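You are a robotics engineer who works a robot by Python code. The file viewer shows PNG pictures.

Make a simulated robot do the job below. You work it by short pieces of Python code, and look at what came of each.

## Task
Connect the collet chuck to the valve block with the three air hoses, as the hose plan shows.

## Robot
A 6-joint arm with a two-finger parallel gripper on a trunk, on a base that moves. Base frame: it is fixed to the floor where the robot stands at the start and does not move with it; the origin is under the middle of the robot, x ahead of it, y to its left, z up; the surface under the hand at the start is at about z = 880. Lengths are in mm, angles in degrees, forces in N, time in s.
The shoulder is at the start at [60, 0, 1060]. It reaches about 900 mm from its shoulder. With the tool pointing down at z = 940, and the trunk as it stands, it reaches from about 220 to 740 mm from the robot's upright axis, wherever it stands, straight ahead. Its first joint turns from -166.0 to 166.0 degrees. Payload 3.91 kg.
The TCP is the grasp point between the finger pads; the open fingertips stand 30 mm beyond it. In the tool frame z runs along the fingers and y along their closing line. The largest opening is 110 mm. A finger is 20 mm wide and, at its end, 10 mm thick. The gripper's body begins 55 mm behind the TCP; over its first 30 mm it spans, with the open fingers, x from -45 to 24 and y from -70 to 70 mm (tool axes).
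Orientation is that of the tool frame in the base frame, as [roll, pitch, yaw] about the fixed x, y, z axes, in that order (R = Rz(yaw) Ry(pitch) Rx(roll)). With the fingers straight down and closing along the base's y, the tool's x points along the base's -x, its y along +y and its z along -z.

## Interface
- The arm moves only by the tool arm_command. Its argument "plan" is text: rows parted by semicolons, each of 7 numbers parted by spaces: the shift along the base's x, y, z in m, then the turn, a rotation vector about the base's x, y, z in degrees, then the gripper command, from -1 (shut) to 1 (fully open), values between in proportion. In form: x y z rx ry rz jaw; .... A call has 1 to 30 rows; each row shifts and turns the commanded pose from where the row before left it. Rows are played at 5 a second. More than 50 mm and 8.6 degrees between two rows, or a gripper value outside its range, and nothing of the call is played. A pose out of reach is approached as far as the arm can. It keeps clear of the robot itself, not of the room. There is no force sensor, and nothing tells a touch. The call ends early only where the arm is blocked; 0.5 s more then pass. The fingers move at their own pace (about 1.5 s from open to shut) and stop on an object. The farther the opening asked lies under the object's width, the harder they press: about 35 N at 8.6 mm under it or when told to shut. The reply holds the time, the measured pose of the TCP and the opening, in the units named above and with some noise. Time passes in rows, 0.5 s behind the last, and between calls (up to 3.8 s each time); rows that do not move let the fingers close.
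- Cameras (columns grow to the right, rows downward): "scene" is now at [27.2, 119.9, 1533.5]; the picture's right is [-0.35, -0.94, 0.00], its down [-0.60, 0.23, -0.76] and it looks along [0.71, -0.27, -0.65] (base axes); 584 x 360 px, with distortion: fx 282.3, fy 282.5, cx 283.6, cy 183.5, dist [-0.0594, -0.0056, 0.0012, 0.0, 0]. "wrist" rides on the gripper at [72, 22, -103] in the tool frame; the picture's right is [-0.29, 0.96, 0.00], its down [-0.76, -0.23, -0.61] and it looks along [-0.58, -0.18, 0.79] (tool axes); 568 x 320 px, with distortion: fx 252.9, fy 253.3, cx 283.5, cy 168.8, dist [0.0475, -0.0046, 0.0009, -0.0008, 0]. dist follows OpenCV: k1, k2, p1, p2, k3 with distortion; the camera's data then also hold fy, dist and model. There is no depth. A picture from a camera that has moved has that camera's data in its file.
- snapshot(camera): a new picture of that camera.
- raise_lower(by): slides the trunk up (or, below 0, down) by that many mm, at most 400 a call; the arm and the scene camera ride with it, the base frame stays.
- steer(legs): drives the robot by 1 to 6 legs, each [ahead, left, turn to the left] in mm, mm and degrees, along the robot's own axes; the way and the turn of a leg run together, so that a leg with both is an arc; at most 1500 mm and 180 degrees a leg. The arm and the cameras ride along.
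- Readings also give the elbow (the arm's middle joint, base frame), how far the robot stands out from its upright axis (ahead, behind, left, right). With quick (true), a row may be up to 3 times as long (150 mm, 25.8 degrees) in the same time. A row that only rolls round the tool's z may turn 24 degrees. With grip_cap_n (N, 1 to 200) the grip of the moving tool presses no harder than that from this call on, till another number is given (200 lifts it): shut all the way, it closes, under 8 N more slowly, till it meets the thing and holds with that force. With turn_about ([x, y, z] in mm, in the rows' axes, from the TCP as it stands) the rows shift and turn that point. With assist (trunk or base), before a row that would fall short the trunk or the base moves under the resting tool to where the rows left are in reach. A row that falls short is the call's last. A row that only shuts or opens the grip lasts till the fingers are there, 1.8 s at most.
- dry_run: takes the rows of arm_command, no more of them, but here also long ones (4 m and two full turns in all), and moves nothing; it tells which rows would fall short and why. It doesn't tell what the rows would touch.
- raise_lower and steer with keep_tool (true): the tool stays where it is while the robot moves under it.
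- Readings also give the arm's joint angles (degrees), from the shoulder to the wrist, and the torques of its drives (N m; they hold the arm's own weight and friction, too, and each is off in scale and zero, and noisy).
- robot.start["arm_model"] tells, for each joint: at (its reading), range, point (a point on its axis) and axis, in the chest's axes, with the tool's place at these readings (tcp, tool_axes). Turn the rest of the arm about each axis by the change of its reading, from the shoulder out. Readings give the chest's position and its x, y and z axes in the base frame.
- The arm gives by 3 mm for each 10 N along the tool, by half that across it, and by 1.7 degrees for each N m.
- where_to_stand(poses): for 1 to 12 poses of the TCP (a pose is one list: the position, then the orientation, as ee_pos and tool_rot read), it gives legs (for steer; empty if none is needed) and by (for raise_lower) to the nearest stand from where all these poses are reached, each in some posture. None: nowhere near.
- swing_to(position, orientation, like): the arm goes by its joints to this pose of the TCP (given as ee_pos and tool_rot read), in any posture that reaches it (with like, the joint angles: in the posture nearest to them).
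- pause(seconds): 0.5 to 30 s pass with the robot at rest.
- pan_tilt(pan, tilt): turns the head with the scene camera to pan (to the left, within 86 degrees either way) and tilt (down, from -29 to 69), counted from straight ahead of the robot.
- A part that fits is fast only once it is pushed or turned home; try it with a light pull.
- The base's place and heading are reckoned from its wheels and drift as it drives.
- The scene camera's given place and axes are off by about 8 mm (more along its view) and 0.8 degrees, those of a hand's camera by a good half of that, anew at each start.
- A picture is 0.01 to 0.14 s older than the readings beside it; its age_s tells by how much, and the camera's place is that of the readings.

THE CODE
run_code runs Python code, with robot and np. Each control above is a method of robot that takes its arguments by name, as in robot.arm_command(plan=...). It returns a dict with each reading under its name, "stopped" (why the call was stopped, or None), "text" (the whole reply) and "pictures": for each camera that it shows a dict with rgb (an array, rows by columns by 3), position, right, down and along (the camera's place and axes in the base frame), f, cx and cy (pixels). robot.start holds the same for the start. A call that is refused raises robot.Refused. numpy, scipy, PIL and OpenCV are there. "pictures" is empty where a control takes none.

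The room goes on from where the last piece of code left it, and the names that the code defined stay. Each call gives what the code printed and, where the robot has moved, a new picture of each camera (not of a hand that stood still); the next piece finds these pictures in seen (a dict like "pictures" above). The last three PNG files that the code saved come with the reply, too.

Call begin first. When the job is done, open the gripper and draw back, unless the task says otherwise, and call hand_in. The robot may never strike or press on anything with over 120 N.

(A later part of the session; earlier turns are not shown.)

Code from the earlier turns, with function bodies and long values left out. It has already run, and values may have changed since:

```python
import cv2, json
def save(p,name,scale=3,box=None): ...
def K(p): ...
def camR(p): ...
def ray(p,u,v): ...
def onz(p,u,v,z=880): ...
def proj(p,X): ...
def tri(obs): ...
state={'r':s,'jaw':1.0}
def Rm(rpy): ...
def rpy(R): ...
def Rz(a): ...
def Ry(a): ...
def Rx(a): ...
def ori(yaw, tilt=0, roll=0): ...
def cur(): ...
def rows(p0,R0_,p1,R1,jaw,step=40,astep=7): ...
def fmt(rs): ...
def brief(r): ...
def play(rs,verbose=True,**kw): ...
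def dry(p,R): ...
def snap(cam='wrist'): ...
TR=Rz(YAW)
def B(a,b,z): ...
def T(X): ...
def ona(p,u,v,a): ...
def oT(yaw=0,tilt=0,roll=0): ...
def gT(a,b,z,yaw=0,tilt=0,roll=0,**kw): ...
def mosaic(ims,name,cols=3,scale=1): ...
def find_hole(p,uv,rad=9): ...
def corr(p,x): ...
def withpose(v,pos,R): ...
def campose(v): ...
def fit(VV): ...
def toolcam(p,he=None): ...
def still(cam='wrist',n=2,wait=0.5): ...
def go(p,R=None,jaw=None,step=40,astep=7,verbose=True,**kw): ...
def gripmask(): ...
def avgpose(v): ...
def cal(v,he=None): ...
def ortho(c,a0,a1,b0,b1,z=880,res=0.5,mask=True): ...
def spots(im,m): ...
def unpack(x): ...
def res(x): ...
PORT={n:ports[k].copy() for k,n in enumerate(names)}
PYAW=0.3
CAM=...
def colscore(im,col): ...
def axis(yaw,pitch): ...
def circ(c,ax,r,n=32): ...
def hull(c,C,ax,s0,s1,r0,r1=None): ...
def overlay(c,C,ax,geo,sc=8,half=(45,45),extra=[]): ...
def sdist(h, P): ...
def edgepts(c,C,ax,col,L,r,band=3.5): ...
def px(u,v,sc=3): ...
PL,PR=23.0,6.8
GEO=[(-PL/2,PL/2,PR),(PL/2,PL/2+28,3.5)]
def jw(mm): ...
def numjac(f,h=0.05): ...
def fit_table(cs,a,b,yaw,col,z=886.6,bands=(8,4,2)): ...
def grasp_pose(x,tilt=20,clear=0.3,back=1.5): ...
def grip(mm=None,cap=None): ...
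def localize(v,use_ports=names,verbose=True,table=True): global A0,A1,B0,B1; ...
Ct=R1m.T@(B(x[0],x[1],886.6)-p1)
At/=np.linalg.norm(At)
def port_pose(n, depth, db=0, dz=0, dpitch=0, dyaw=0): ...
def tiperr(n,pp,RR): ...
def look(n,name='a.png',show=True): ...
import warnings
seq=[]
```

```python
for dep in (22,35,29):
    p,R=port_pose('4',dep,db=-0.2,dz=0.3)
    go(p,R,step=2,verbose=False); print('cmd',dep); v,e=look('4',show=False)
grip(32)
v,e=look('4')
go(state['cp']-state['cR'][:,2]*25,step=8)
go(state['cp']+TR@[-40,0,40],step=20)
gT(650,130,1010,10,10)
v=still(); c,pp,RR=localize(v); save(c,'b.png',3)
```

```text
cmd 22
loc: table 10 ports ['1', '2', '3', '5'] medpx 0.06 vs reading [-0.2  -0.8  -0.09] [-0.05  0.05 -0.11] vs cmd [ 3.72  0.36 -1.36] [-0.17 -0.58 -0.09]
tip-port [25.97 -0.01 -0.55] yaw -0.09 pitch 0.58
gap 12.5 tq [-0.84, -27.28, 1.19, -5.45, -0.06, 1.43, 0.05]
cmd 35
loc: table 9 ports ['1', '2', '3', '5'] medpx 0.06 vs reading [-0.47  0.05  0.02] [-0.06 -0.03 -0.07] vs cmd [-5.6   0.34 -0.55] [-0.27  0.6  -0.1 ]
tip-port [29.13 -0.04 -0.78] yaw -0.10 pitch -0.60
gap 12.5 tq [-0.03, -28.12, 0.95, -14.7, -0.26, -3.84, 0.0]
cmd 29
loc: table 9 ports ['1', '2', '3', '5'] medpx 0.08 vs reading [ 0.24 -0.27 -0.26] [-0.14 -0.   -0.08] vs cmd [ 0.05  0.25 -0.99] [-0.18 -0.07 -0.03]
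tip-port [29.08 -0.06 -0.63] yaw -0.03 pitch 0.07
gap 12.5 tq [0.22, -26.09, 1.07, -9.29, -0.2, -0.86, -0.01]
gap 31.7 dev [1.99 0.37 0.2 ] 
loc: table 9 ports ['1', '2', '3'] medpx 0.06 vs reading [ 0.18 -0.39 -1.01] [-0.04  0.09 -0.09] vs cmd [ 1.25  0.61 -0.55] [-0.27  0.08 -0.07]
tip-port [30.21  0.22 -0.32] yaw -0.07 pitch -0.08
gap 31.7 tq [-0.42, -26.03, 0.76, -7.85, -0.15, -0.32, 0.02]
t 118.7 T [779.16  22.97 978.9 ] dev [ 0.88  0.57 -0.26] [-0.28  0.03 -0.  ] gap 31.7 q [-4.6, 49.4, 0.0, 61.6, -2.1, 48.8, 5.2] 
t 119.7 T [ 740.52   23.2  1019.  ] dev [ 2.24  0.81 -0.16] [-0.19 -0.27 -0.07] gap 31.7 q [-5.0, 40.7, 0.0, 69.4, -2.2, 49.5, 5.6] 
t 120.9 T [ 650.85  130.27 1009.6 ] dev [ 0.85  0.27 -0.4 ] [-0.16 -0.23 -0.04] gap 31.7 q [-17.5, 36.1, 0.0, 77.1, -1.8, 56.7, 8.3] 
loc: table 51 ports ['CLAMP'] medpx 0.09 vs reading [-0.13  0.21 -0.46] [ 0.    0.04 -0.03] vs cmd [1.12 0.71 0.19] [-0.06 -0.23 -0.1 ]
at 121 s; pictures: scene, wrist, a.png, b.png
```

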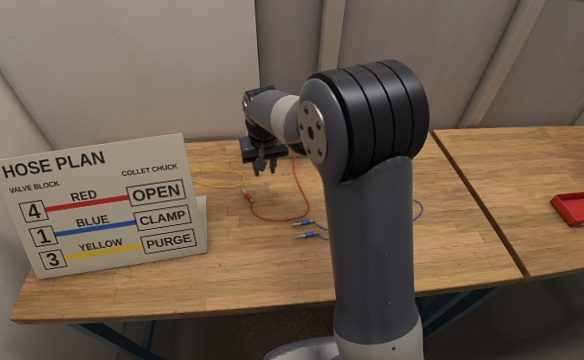

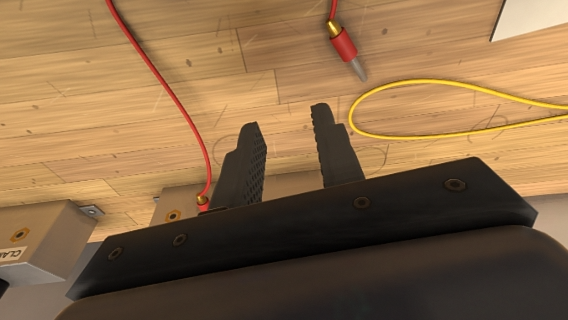

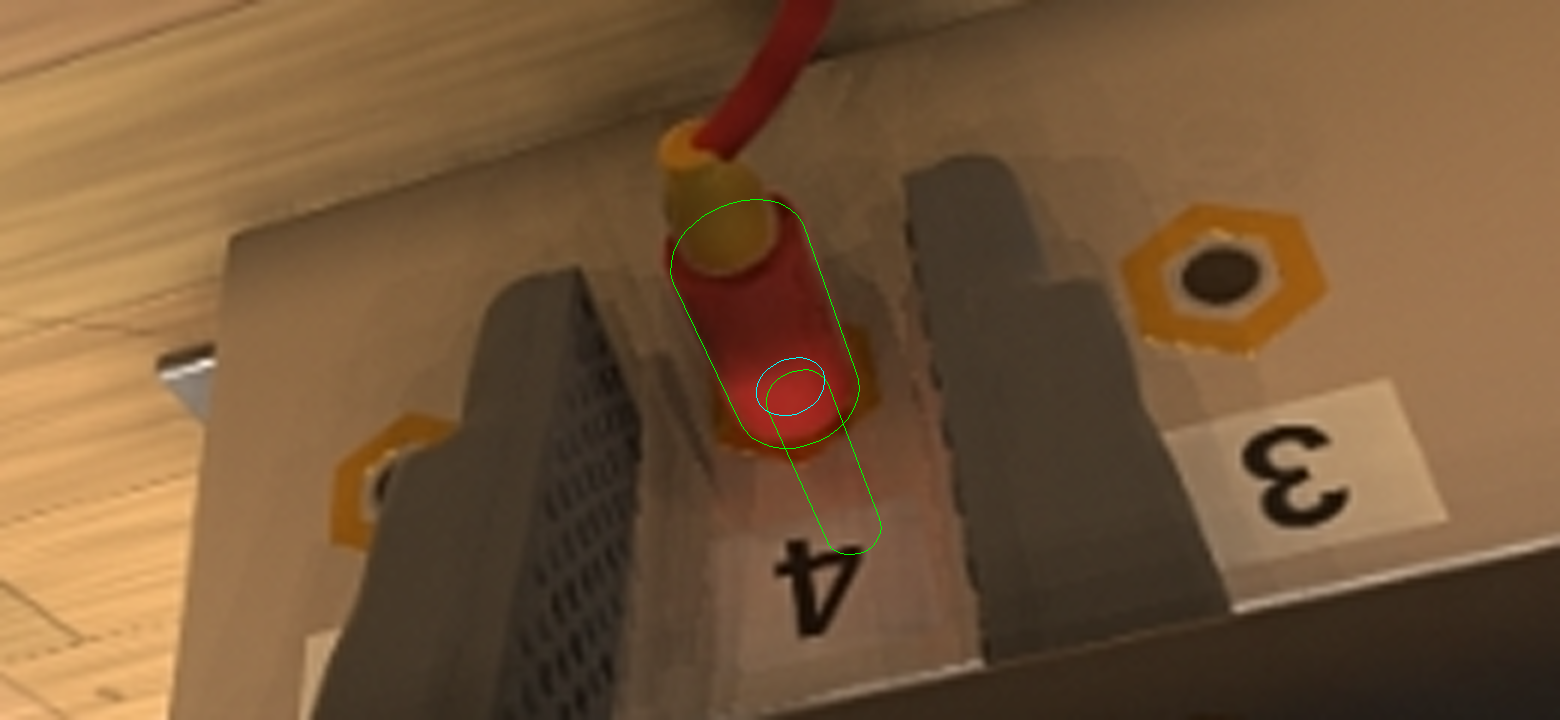

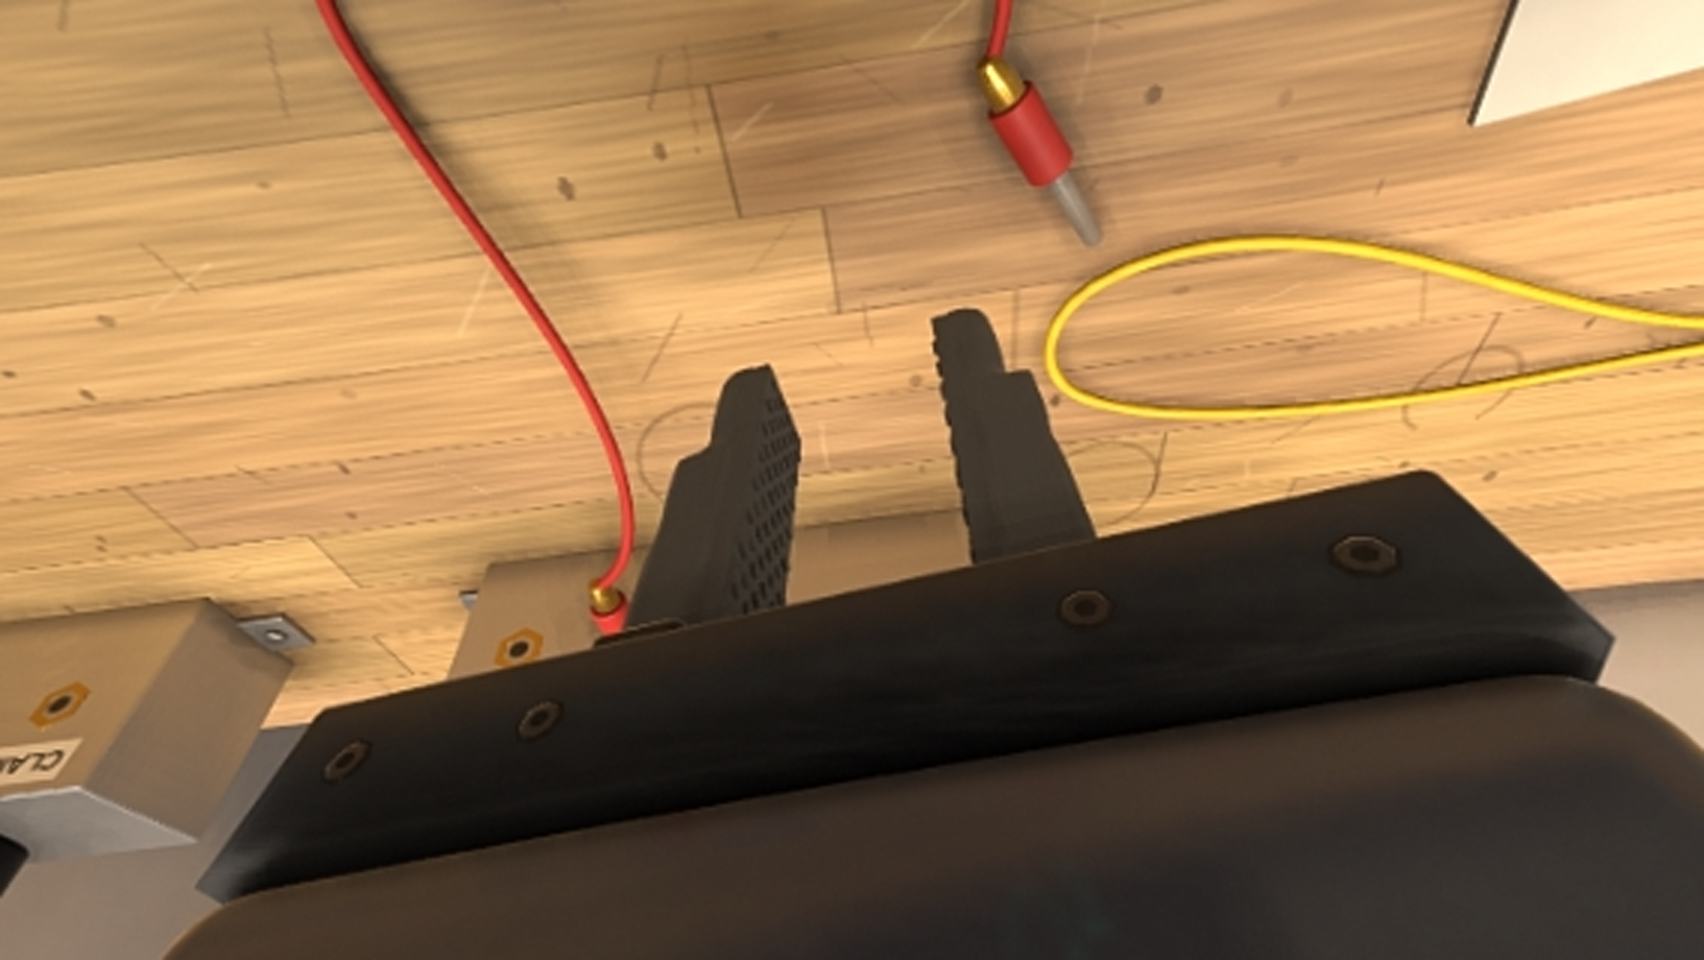

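```python
def faceortho(c,n,da,b0,b1,z0,z1,res=0.25):
    zz,bb=np.meshgrid(np.arange(z1,z0,-res),np.arange(b1,b0,-res),indexing='ij')
    X=np.stack([np.full_like(bb,da),bb,zz],-1).reshape(-1,3)@Rz(PYAW).T+PORT[n]
    uv=proj(c,X@TR.T).reshape(*bb.shape,2).astype(np.float32)
    return cv2.remap(c['rgb'],uv[...,0],uv[...,1],cv2.INTER_CUBIC)
cs=[CAM[i] for i in (0,3,4,5,7,8,9)]
for reg,nm in (((-14,14,12,33),'label'),((-5,5,-5,5),'hole'),((-13,13,-13,13),'nut')):
    out=[]
    for da in np.arange(-1,4.1,0.5):
        ims=[faceortho(c,'3',da,*reg).astype(float).sum(2) for c in cs]; ims=[(i-i.mean())/i.std() for i in ims]
        out.append(np.var(ims,0).mean())
    print(nm,np.round(out,3))
print(np.arange(-1,4.1,0.5))
mosaic([faceortho(c,'3',1,-25,25,-55,45) for c in cs],'a.png',7,1.3)
```

```text
label [0.09 0.04 0.01 0.03 0.09 0.16 0.24 0.32 0.38 0.44 0.49]
hole [0.07 0.02 0.01 0.03 0.08 0.15 0.23 0.3  0.36 0.41 0.45]
nut [0.05 0.03 0.02 0.03 0.06 0.1  0.14 0.18 0.23 0.27 0.3 ]
[-1.  -0.5  0.   0.5  1.   1.5  2.   2.5  3.   3.5  4. ]
at 121 s; pictures: a.png
```

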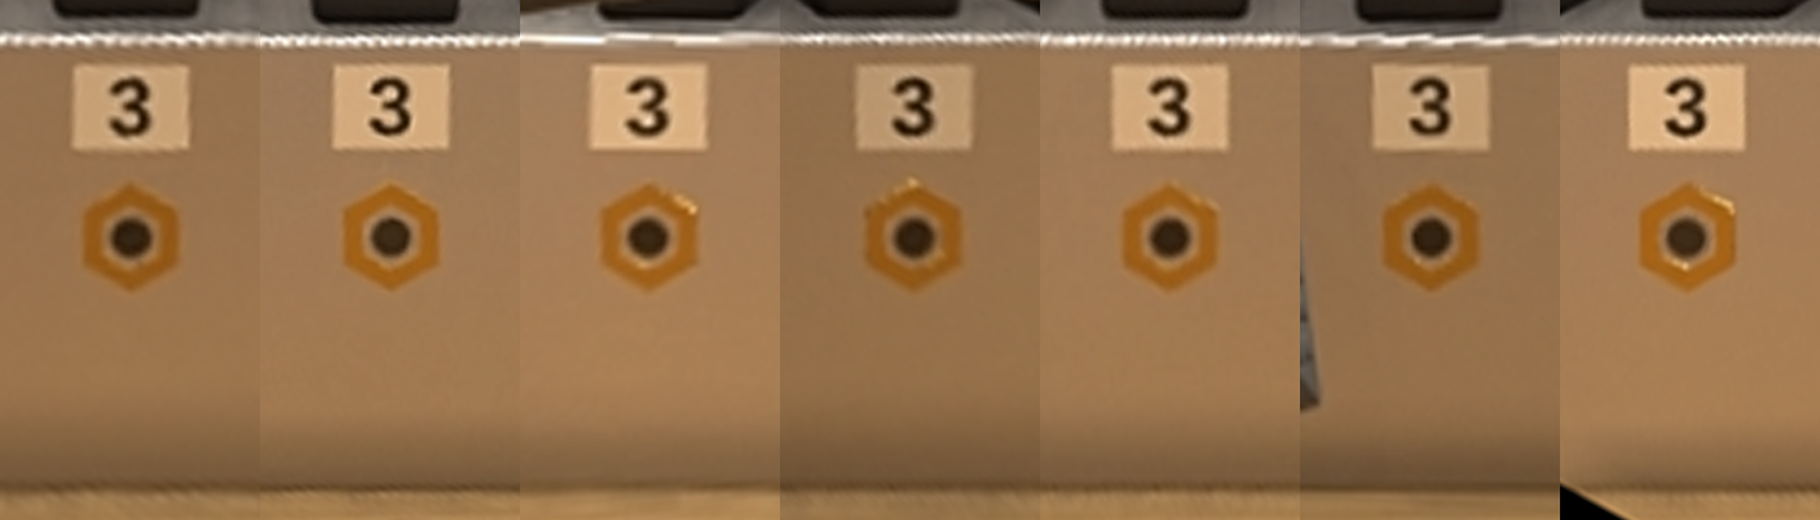

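```python
X=T(onz(c,*px(1030,135),886.6)); Xt=T(onz(c,*px(1092,240),886.6)); y0=np.degrees(np.arctan2(Xt[1]-X[1],Xt[0]-X[0])); print(X,y0)
x=fit_table([c],X[0],X[1],y0,'red')
def hover(x,col,opening=32):
    p,R=grasp_pose(x)
    go(p+[0,0,55],R,jaw=jw(opening))
    go(p+[0,0,15],R,step=15)
    v=still(); c,pp,RR=localize(v)
    x=fit_table([c],*x,col,bands=(5,3,2))
    save(overlay(c,B(x[0],x[1],886.6),TR@axis(x[2],0),GEO,6,(110,70)),'a.png',1)
    return x,pp-v['cp']
def pick(x,col,dz=0.3):
    global Ct,At,REF
    p,R=grasp_pose(x)
    go(p+[0,0,dz],R,step=4)
    v0=still(); c0,p0,R0m=localize(v0)
    x=fit_table([c0],*x,col,bands=(4,2))
    grip(18); grip()
    v1=still(); c1,p1,R1m=localize(v1)
    Ct=R1m.T@(B(x[0],x[1],886.6)-p1); At=R1m.T@TR@axis(x[2],0); print('in tool',Ct,At)
    Ct[1]=0.15; At[1]=0; At/=np.linalg.norm(At)
    go(state['cp']+[0,0,20],step=8)
    v2=still(); REF=v2
    mosaic([overlay(toolcam(v),Ct,At,GEO,7,(40,40)) for v in (v0,v1,v2)],'b.png',3)
x,_=hover(x,'red')
```

```text
[651.87 184.32 886.6 ] 31.563460564401197
plug [652.   184.46  32.44] res 0.1012857007650041 86
t 122.6 T [642.74 180.45 967.2 ] dev [-0.19  1.76  0.19] [ 0.08 -0.3  -0.18] gap 31.7 q [-20.6, 37.4, 0.0, 85.6, 6.6, 37.2, -16.4] 
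t 123.7 T [644.44 178.79 927.  ] dev [ 1.51  0.09 -0.01] [-0.05 -0.27 -0.21] gap 31.7 q [-20.6, 41.5, 0.0, 87.0, 7.5, 31.9, -17.5] 
loc: table 30 ports [] medpx 0.13 vs reading [-0.37  0.06  0.57] [-0.04  0.09  0.07] vs cmd [0.58 0.17 0.14] [-0.04 -0.18 -0.1 ]
plug [652.07 184.64  31.91] res 0.14641014773587813 109
at 124 s; pictures: scene, wrist, a.png
```

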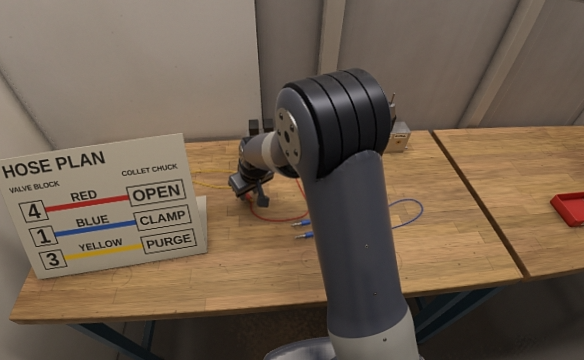

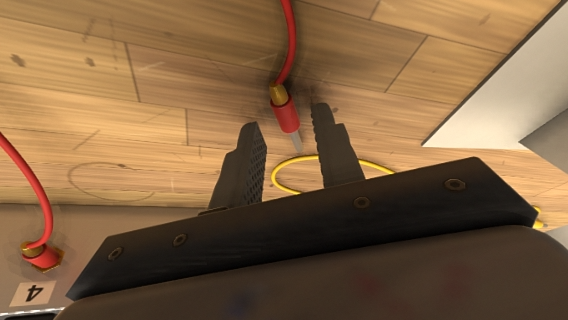

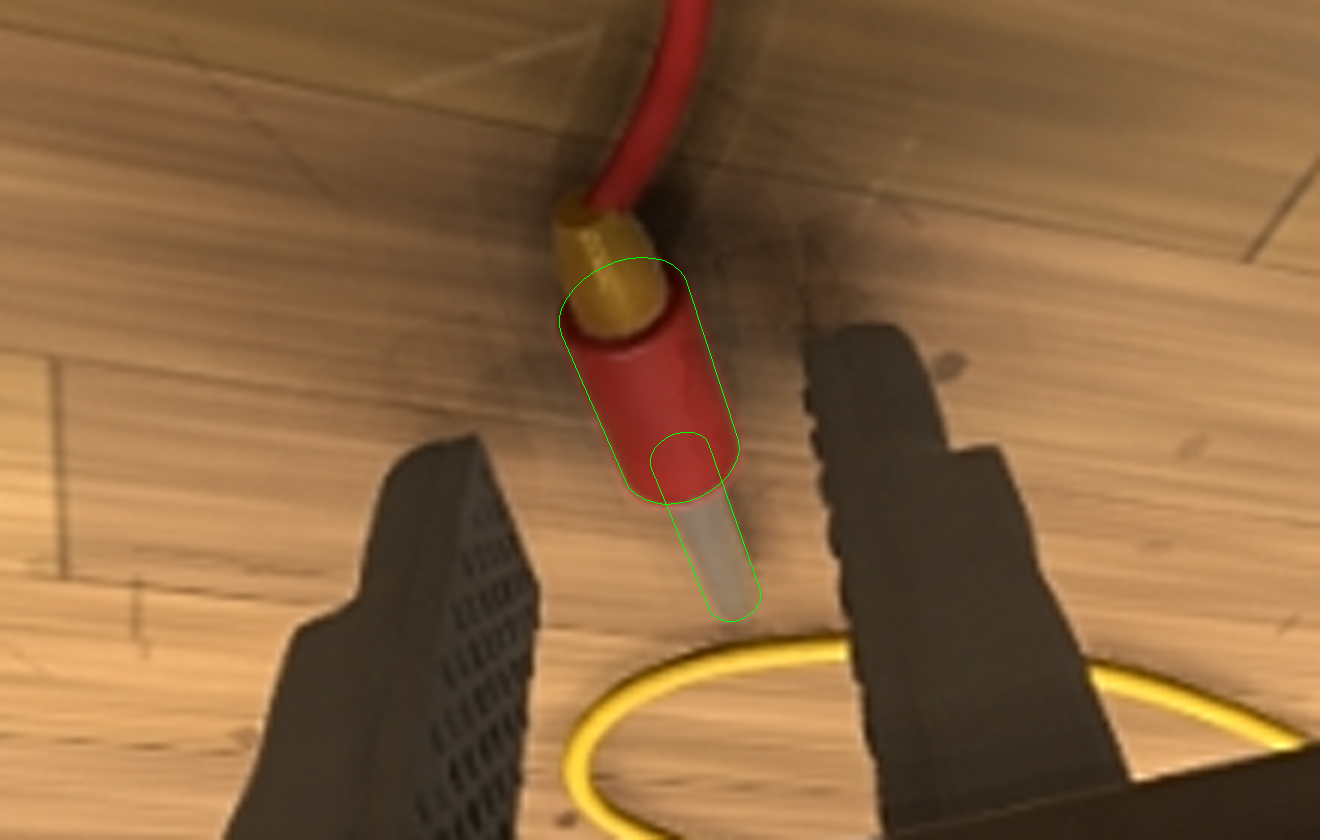

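```python
pick(x,'red')
gT(630,150,1020,20,20,step=20)
gT(580,20,1120,0,20,step=20)
ps=snap('scene')
gT(620,-130,1070,0,20,step=20)
save(ps,'a.png',2)
```

```text
t 125.2 T [643.32 179.61 912.5 ] dev [0.38 0.65 0.19] [-0.11 -0.18 -0.08] gap 31.7 q [-20.8, 43.1, 0.0, 87.4, 7.4, 29.9, -16.9] 
loc: table 26 ports [] medpx 0.10 vs reading [ 0.37 -0.93  0.64] [ 0.06 -0.01 -0.03] vs cmd [-0.07  0.68  0.25] [-0.01 -0.22 -0.08]
plug [652.31 184.46  32.19] res 0.12645617165799194 109
gap 17.5 dev [0.51 0.6  0.09] 
gap 12.4 dev [-0.15  2.39 -0.11] 
loc: table 27 ports [] medpx 0.11 vs reading [0.17 0.04 0.18] [-0.03 -0.05 -0.01] vs cmd [-0.12  1.56 -0.01] [-0.18 -0.06 -0.1 ]
in tool [-0.76 -1.56 27.63] [-0.94  0.01  0.34]
t 128.8 T [644.36 179.73 932.8 ] dev [1.42 0.77 0.49] [-0.13  0.04 -0.04] gap 12.3 q [-20.9, 40.9, 0.0, 86.7, 6.6, 32.9, -16.1] 
t 130.7 T [ 630.15  150.53 1019.8 ] dev [ 0.15  0.53 -0.2 ] [-0.11 -0.25  0.13] gap 12.1 q [-19.7, 29.5, 0.0, 87.4, 0.0, 43.0, -0.6] 
t 133.1 T [ 579.56   20.73 1120.2 ] dev [-0.44  0.73  0.2 ] [-0.09 -0.2   0.17] gap 12.2 q [-6.7, 11.4, 0.0, 92.5, -2.8, 56.0, 7.6] 
t 135.5 T [ 620.31 -129.5  1069.5 ] dev [ 0.31  0.5  -0.5 ] [-0.09 -0.2   0.27] gap 12.2 q [15.1, 22.2, 0.0, 88.3, 6.8, 49.9, -18.9]
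at 135 s; pictures: scene, wrist, b.png, a.png
```

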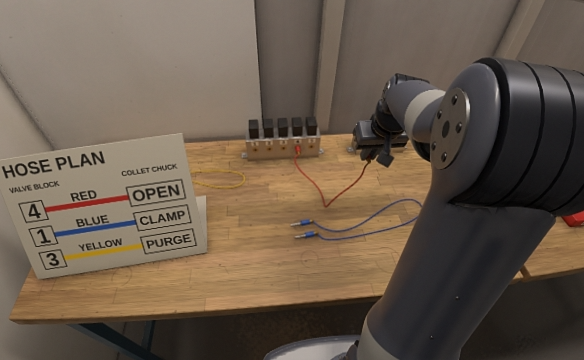

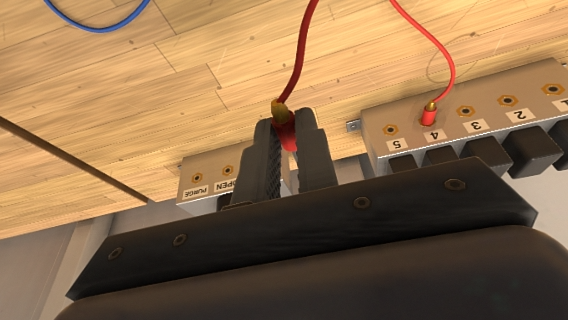

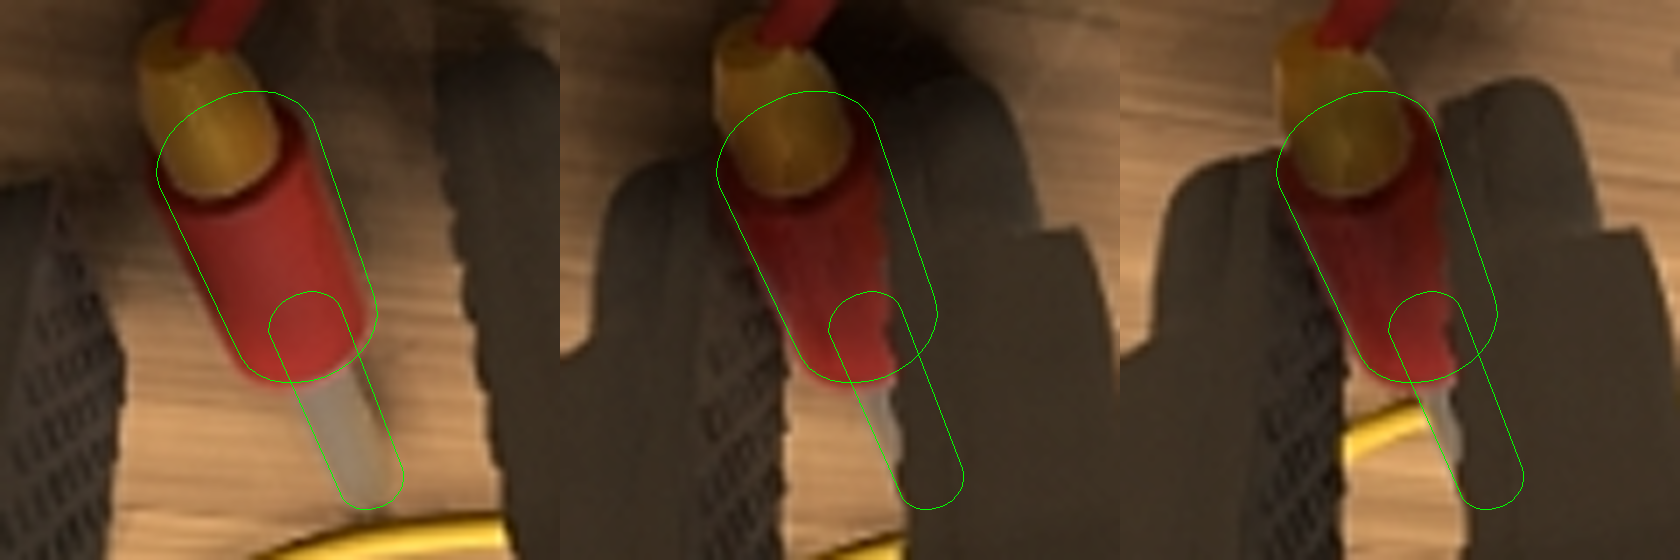

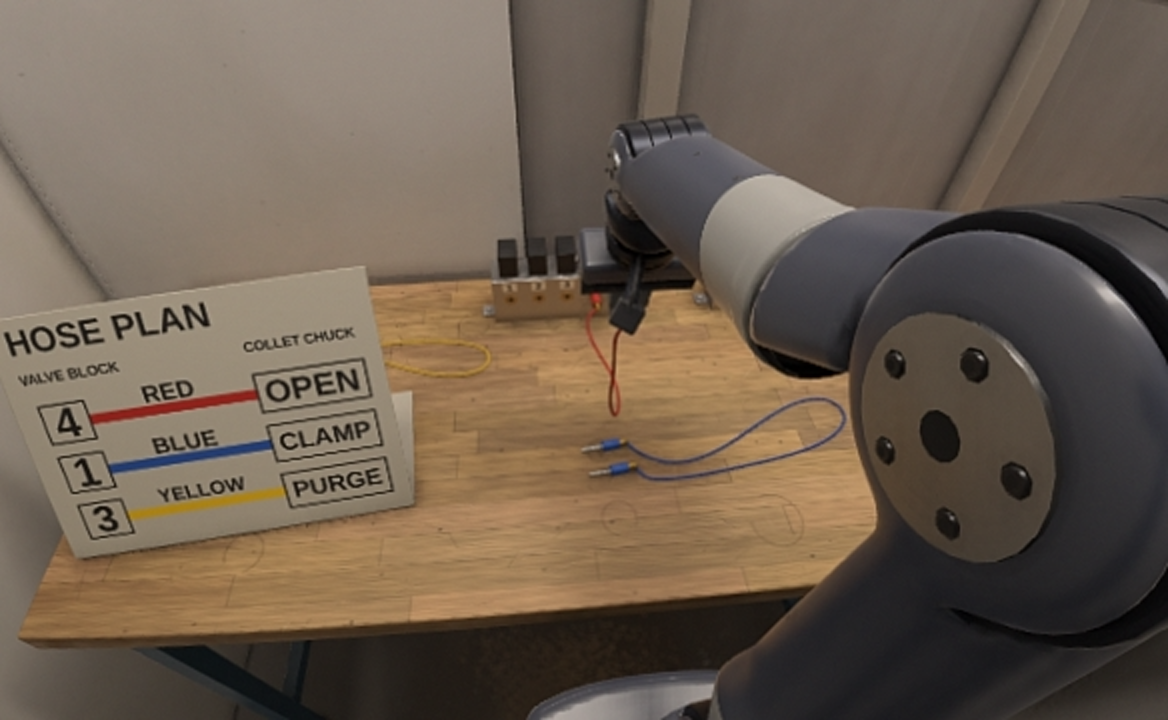

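```python
def standoff(n):
    p,R=port_pose(n,-10)
    go(p-TR@[35,0,0],R,step=20)
    go(p,R,step=10)
    v,e=look(n)
    mosaic([overlay(toolcam(u),Ct,At,GEO,8,(35,45)) for u in (REF,v)],'b.png',2)
    return e
e=standoff('OPEN')
```

```text
t 138.4 T [ 717.31 -261.93  953.8 ] dev [ 1.87  0.37 -2.01] [-0.09 -0.25 -0.03] gap 12.2 q [25.8, 50.0, 0.0, 65.1, 11.9, 47.1, -32.8] 
t 139.6 T [ 751.08 -261.98  954.5 ] dev [ 0.65  0.32 -1.31] [-0.09 -0.25 -0.03] gap 12.1 q [24.3, 54.5, 0.0, 56.3, 10.6, 51.0, -29.9] 
loc: table 11 ports ['CLAMP'] medpx 0.06 vs reading [-0.1  -0.24 -0.32] [ 0.01 -0.02 -0.02] vs cmd [ 0.57 -0.16 -0.96] [-0.08 -0.33 -0.12]
tip-port [-9.28 -0.3  -0.68] yaw -0.12 pitch 0.33
gap 12.1 tq [-0.44, -26.99, 0.91, -7.72, 0.02, -0.18, 0.0]
at 140 s; pictures: scene, wrist, a.png, b.png
```

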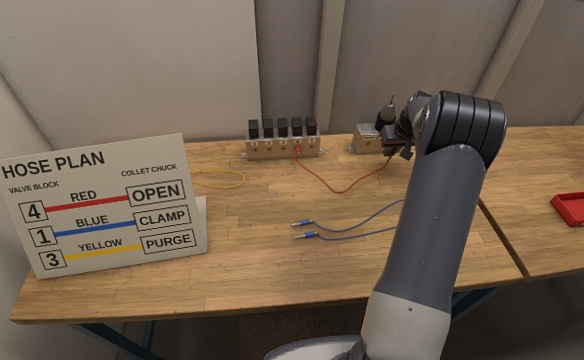

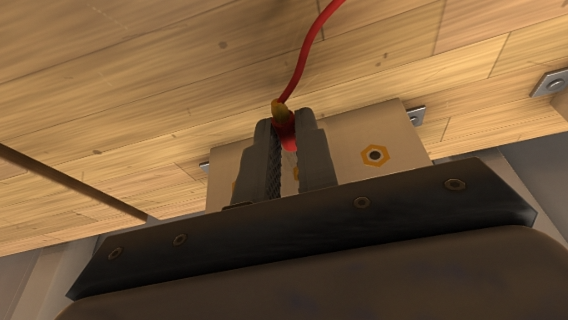

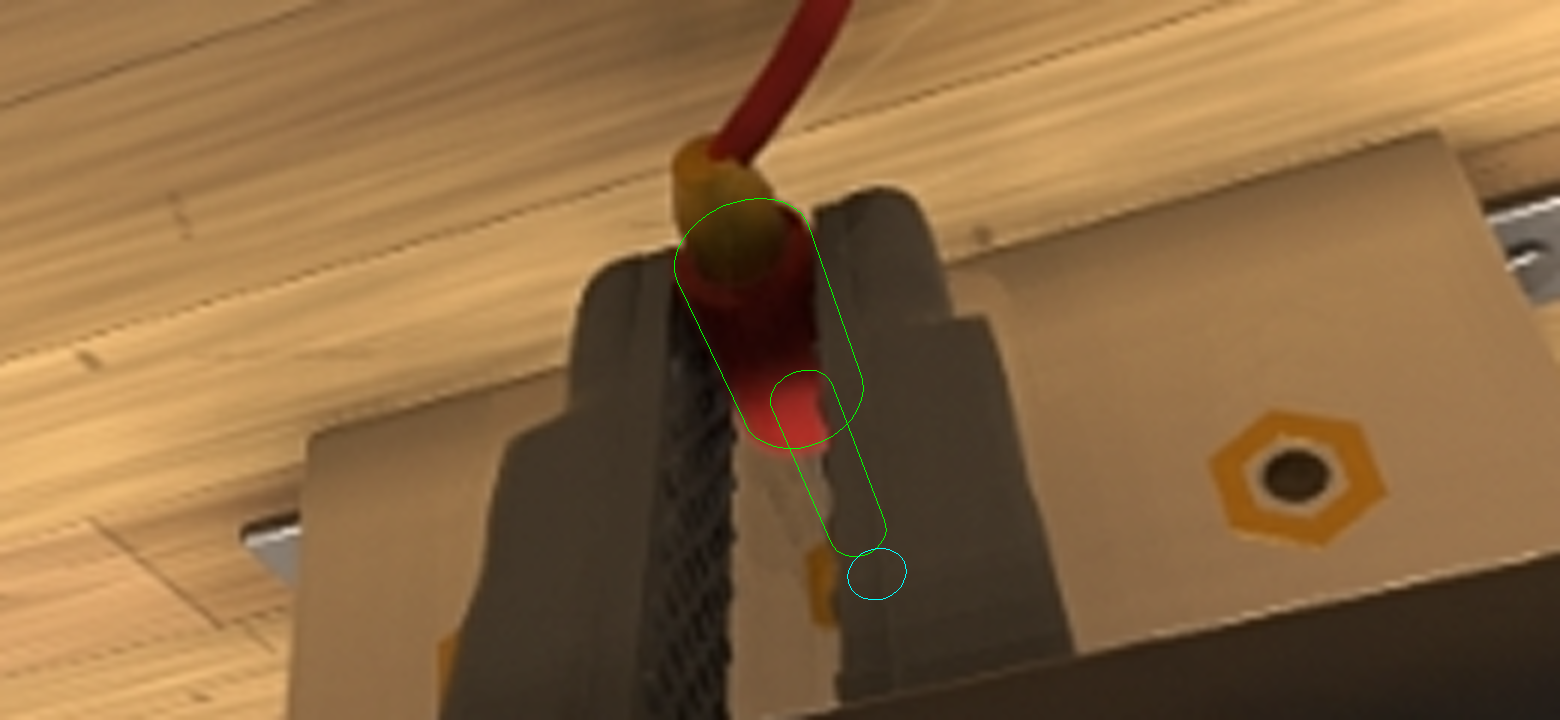

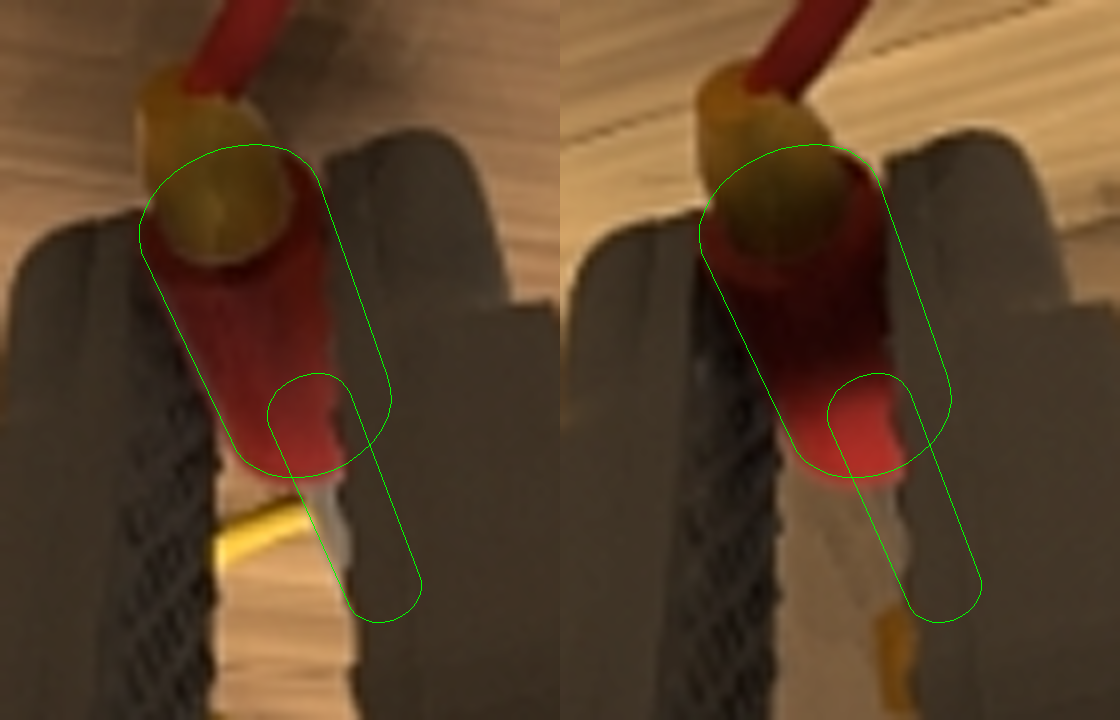

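```python
def step(n,dep,db,dz,show=False):
    p,R=port_pose(n,dep,db=db,dz=dz)
    go(p,R,step=2.5,verbose=False)
    v=still(); c,pp,RR=localize(v,verbose=False); print('cmd',dep,'tq6',v['tq'][5],'tq4',v['tq'][3],'gap',v['gap'],end=' '); e=tiperr(n,pp,RR)
    if show: save(overlay(c,pp+RR@Ct,RR@At,GEO,6,(130,60),[circ(B(*PORT[n]),TR@axis(PYAW,0),3.8)]),'a.png',1)
    return v,e
def insert(n,db,dz,deps=(-2,3,7,14,22,29,33,36)):
    seq=[]
    for dep in deps:
        v,e=step(n,dep,db,dz,show=True); seq.append(v)
        if (dep<10 and (dep-e[0]>2 or v['tq'][5]<-1.6)) or (dep<30 and dep-e[0]>5.5) or v['tq'][5]<-7: print('halt'); break
    mosaic([overlay(toolcam(v),Ct,At,GEO,5,(35,45)) for v in seq],'b.png',5)
    return seq
seq=insert('OPEN',0.2,0.4,(-2,3,7,14,22,29,33,36,38,40))
```

```text
cmd -2 tq6 -0.28 tq4 -7.98 gap 12.2 tip-port [-1.11 -0.07  0.2 ] yaw -0.11 pitch 0.32
cmd 3 tq6 -0.76 tq4 -9.77 gap 12.1 tip-port [ 3.67  0.01 -0.54] yaw -0.11 pitch 0.09
cmd 7 tq6 -0.75 tq4 -9.97 gap 12.1 tip-port [ 7.55  0.04 -0.49] yaw -0.10 pitch 0.09
cmd 14 tq6 -1.02 tq4 -10.08 gap 12.1 tip-port [12.98  0.03 -0.77] yaw -0.16 pitch -0.11
cmd 22 tq6 -2.45 tq4 -12.79 gap 12.1 tip-port [17.9   0.02 -0.8 ] yaw -0.02 pitch -0.55
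cmd 29 tq6 -2.29 tq4 -12.34 gap 12.1 tip-port [25.65 -0.04 -0.74] yaw -0.07 pitch -0.29
cmd 33 tq6 -2.44 tq4 -12.34 gap 12.1 tip-port [28.88 -0.1  -0.89] yaw -0.07 pitch -0.31
cmd 36 tq6 -3.86 tq4 -14.53 gap 12.1 tip-port [28.95 -0.08 -1.  ] yaw 0.00 pitch -0.69
cmd 38 tq6 -4.7 tq4 -16.41 gap 12.1 tip-port [28.99 -0.06 -1.07] yaw 0.08 pitch -0.94
cmd 40 tq6 -5.67 tq4 -18.08 gap 12.1 tip-port [29.19 -0.07 -1.27] yaw 0.14 pitch -1.28
at 153 s; pictures: scene, wrist, a.png, b.png
```

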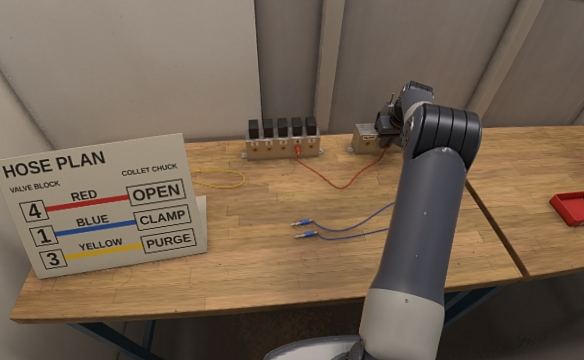

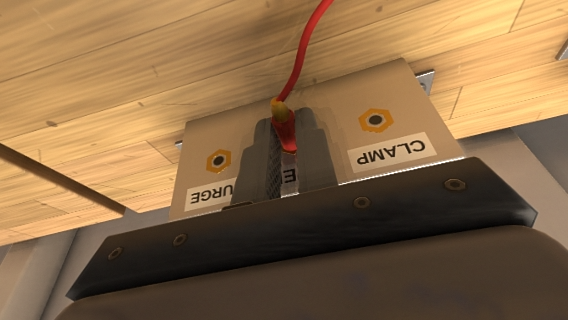

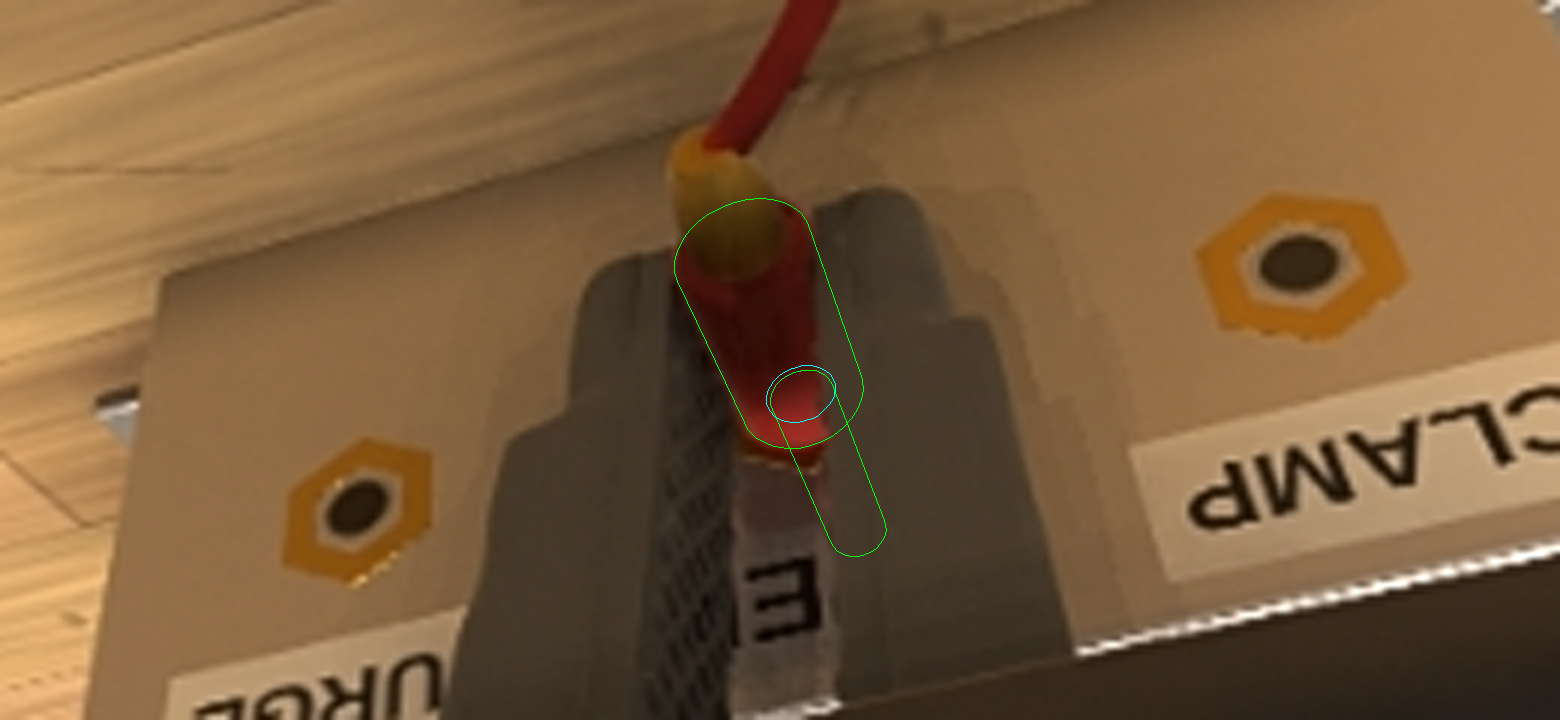

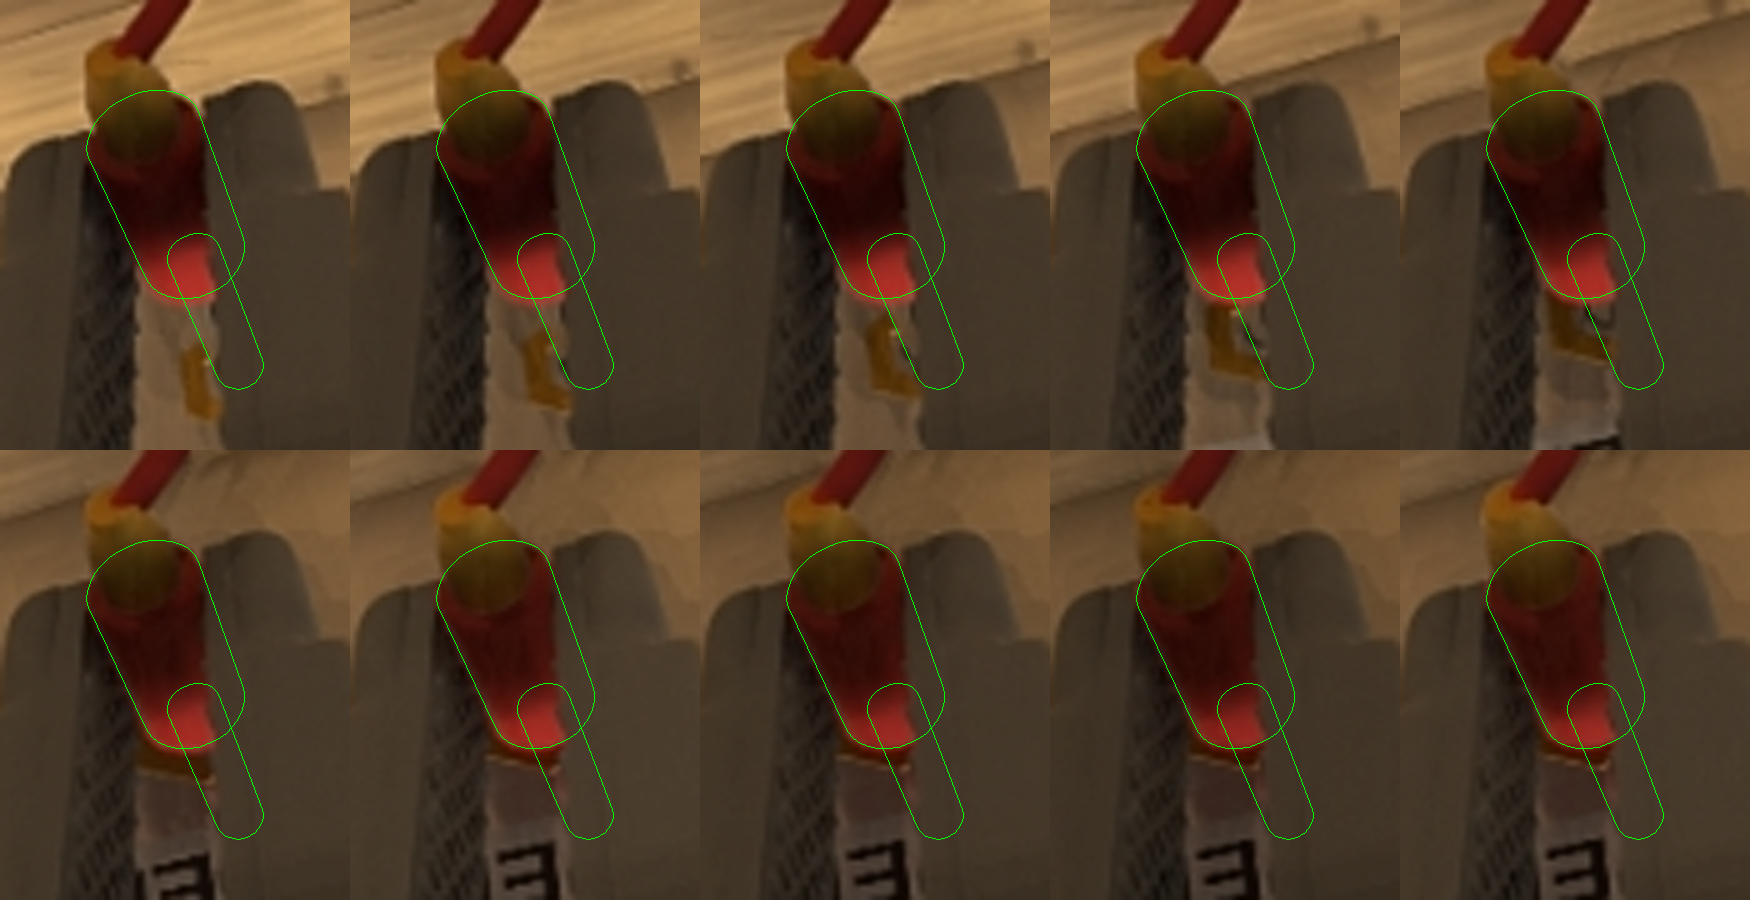

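```python
for dep in (29,26,24.5,23): step('OPEN',dep,0.2,0.4)
for dep in (36,29): step('OPEN',dep,0.2,0.4,show=True)
```

```text
cmd 29 tq6 -0.39 tq4 -9.1 gap 12.1 tip-port [29.23 -0.05 -0.99] yaw -0.01 pitch -0.06
cmd 26 tq6 0.88 tq4 -7.26 gap 12.1 tip-port [29.18 -0.02 -0.89] yaw 0.03 pitch 0.42
cmd 24.5 tq6 1.49 tq4 -6.04 gap 12.1 tip-port [29.03 -0.03 -0.71] yaw 0.01 pitch 0.73
cmd 23 tq6 1.69 tq4 -5.68 gap 12.1 tip-port [26.86  0.03 -0.65] yaw 0.06 pitch 0.72
cmd 36 tq6 -3.53 tq4 -14.46 gap 12.6 tip-port [29.2  -0.   -1.05] yaw 0.07 pitch -0.69
cmd 29 tq6 -0.39 tq4 -9.43 gap 12.6 tip-port [29.21 -0.01 -0.96] yaw -0.01 pitch -0.11
at 161 s; pictures: scene, wrist, a.png
```

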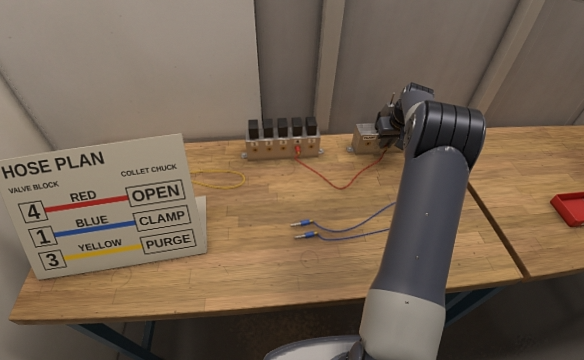

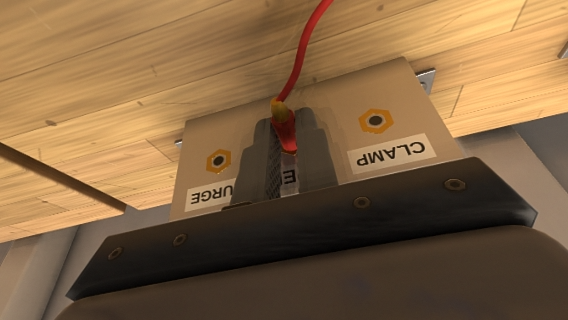

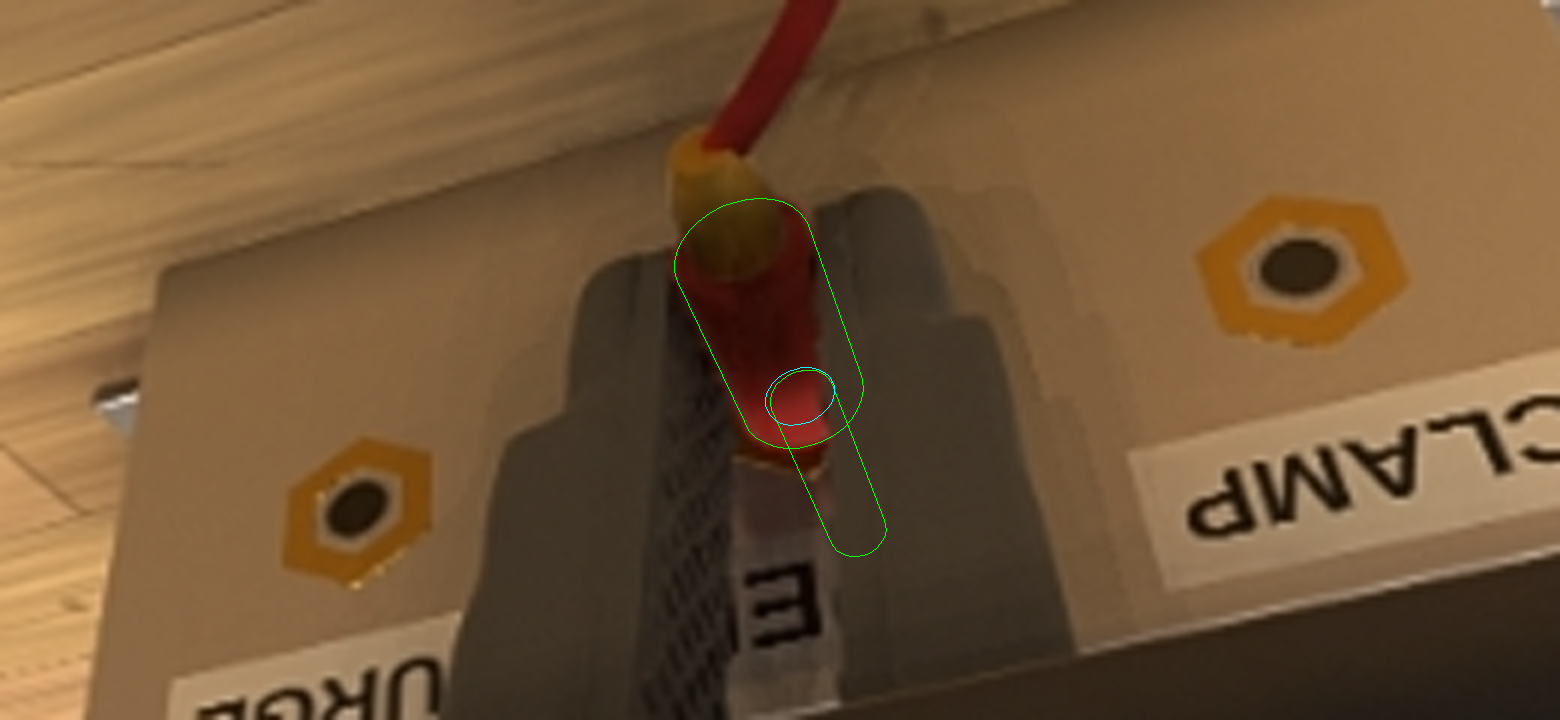

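```python
def release():
    grip(32)
    go(state['cp']-state['cR'][:,2]*25,step=8,verbose=False)
    go(state['cp']+TR@[-40,0,40],step=20,verbose=False)
release()
gT(720,-230,1040,0,10,jaw=jw(70))
dry(B(740,-215,1040),oT(-55,0))
gT(725,-215,1040,-50,5)
v=still(); c,pp,RR=localize(v)
ax=TR@axis(PYAW,0)
save(overlay(c,B(*PORT['OPEN'])-ax*(PL/2-1),ax,GEO[:1],10,(50,40)),'a.png',1)
```

```text
gap 31.7 dev [-0.51 -0.23 -1.11] 
t 165.2 T [ 720.81 -228.85 1040.7 ] dev [0.81 1.15 0.7 ] [-0.1  -0.3   0.08] gap 69.6 q [21.1, 47.0, 0.0, 52.8, 3.9, 70.5, -22.4] 
every row is in reach
t 167.1 T [ 724.53 -213.75 1039.7 ] dev [-0.47  1.25 -0.3 ] [-0.41  0.18  0.06] gap 69.6 q [17.3, 50.5, 0.0, 46.5, -3.2, 78.8, 32.9] 
loc: table 14 ports ['CLAMP'] medpx 0.09 vs reading [-0.14 -0.48  0.21] [ 0.08 -0.07  0.03] vs cmd [ 0.18  0.64 -0.28] [-0.33  0.14  0.25]
at 168 s; pictures: scene, wrist, a.png
```

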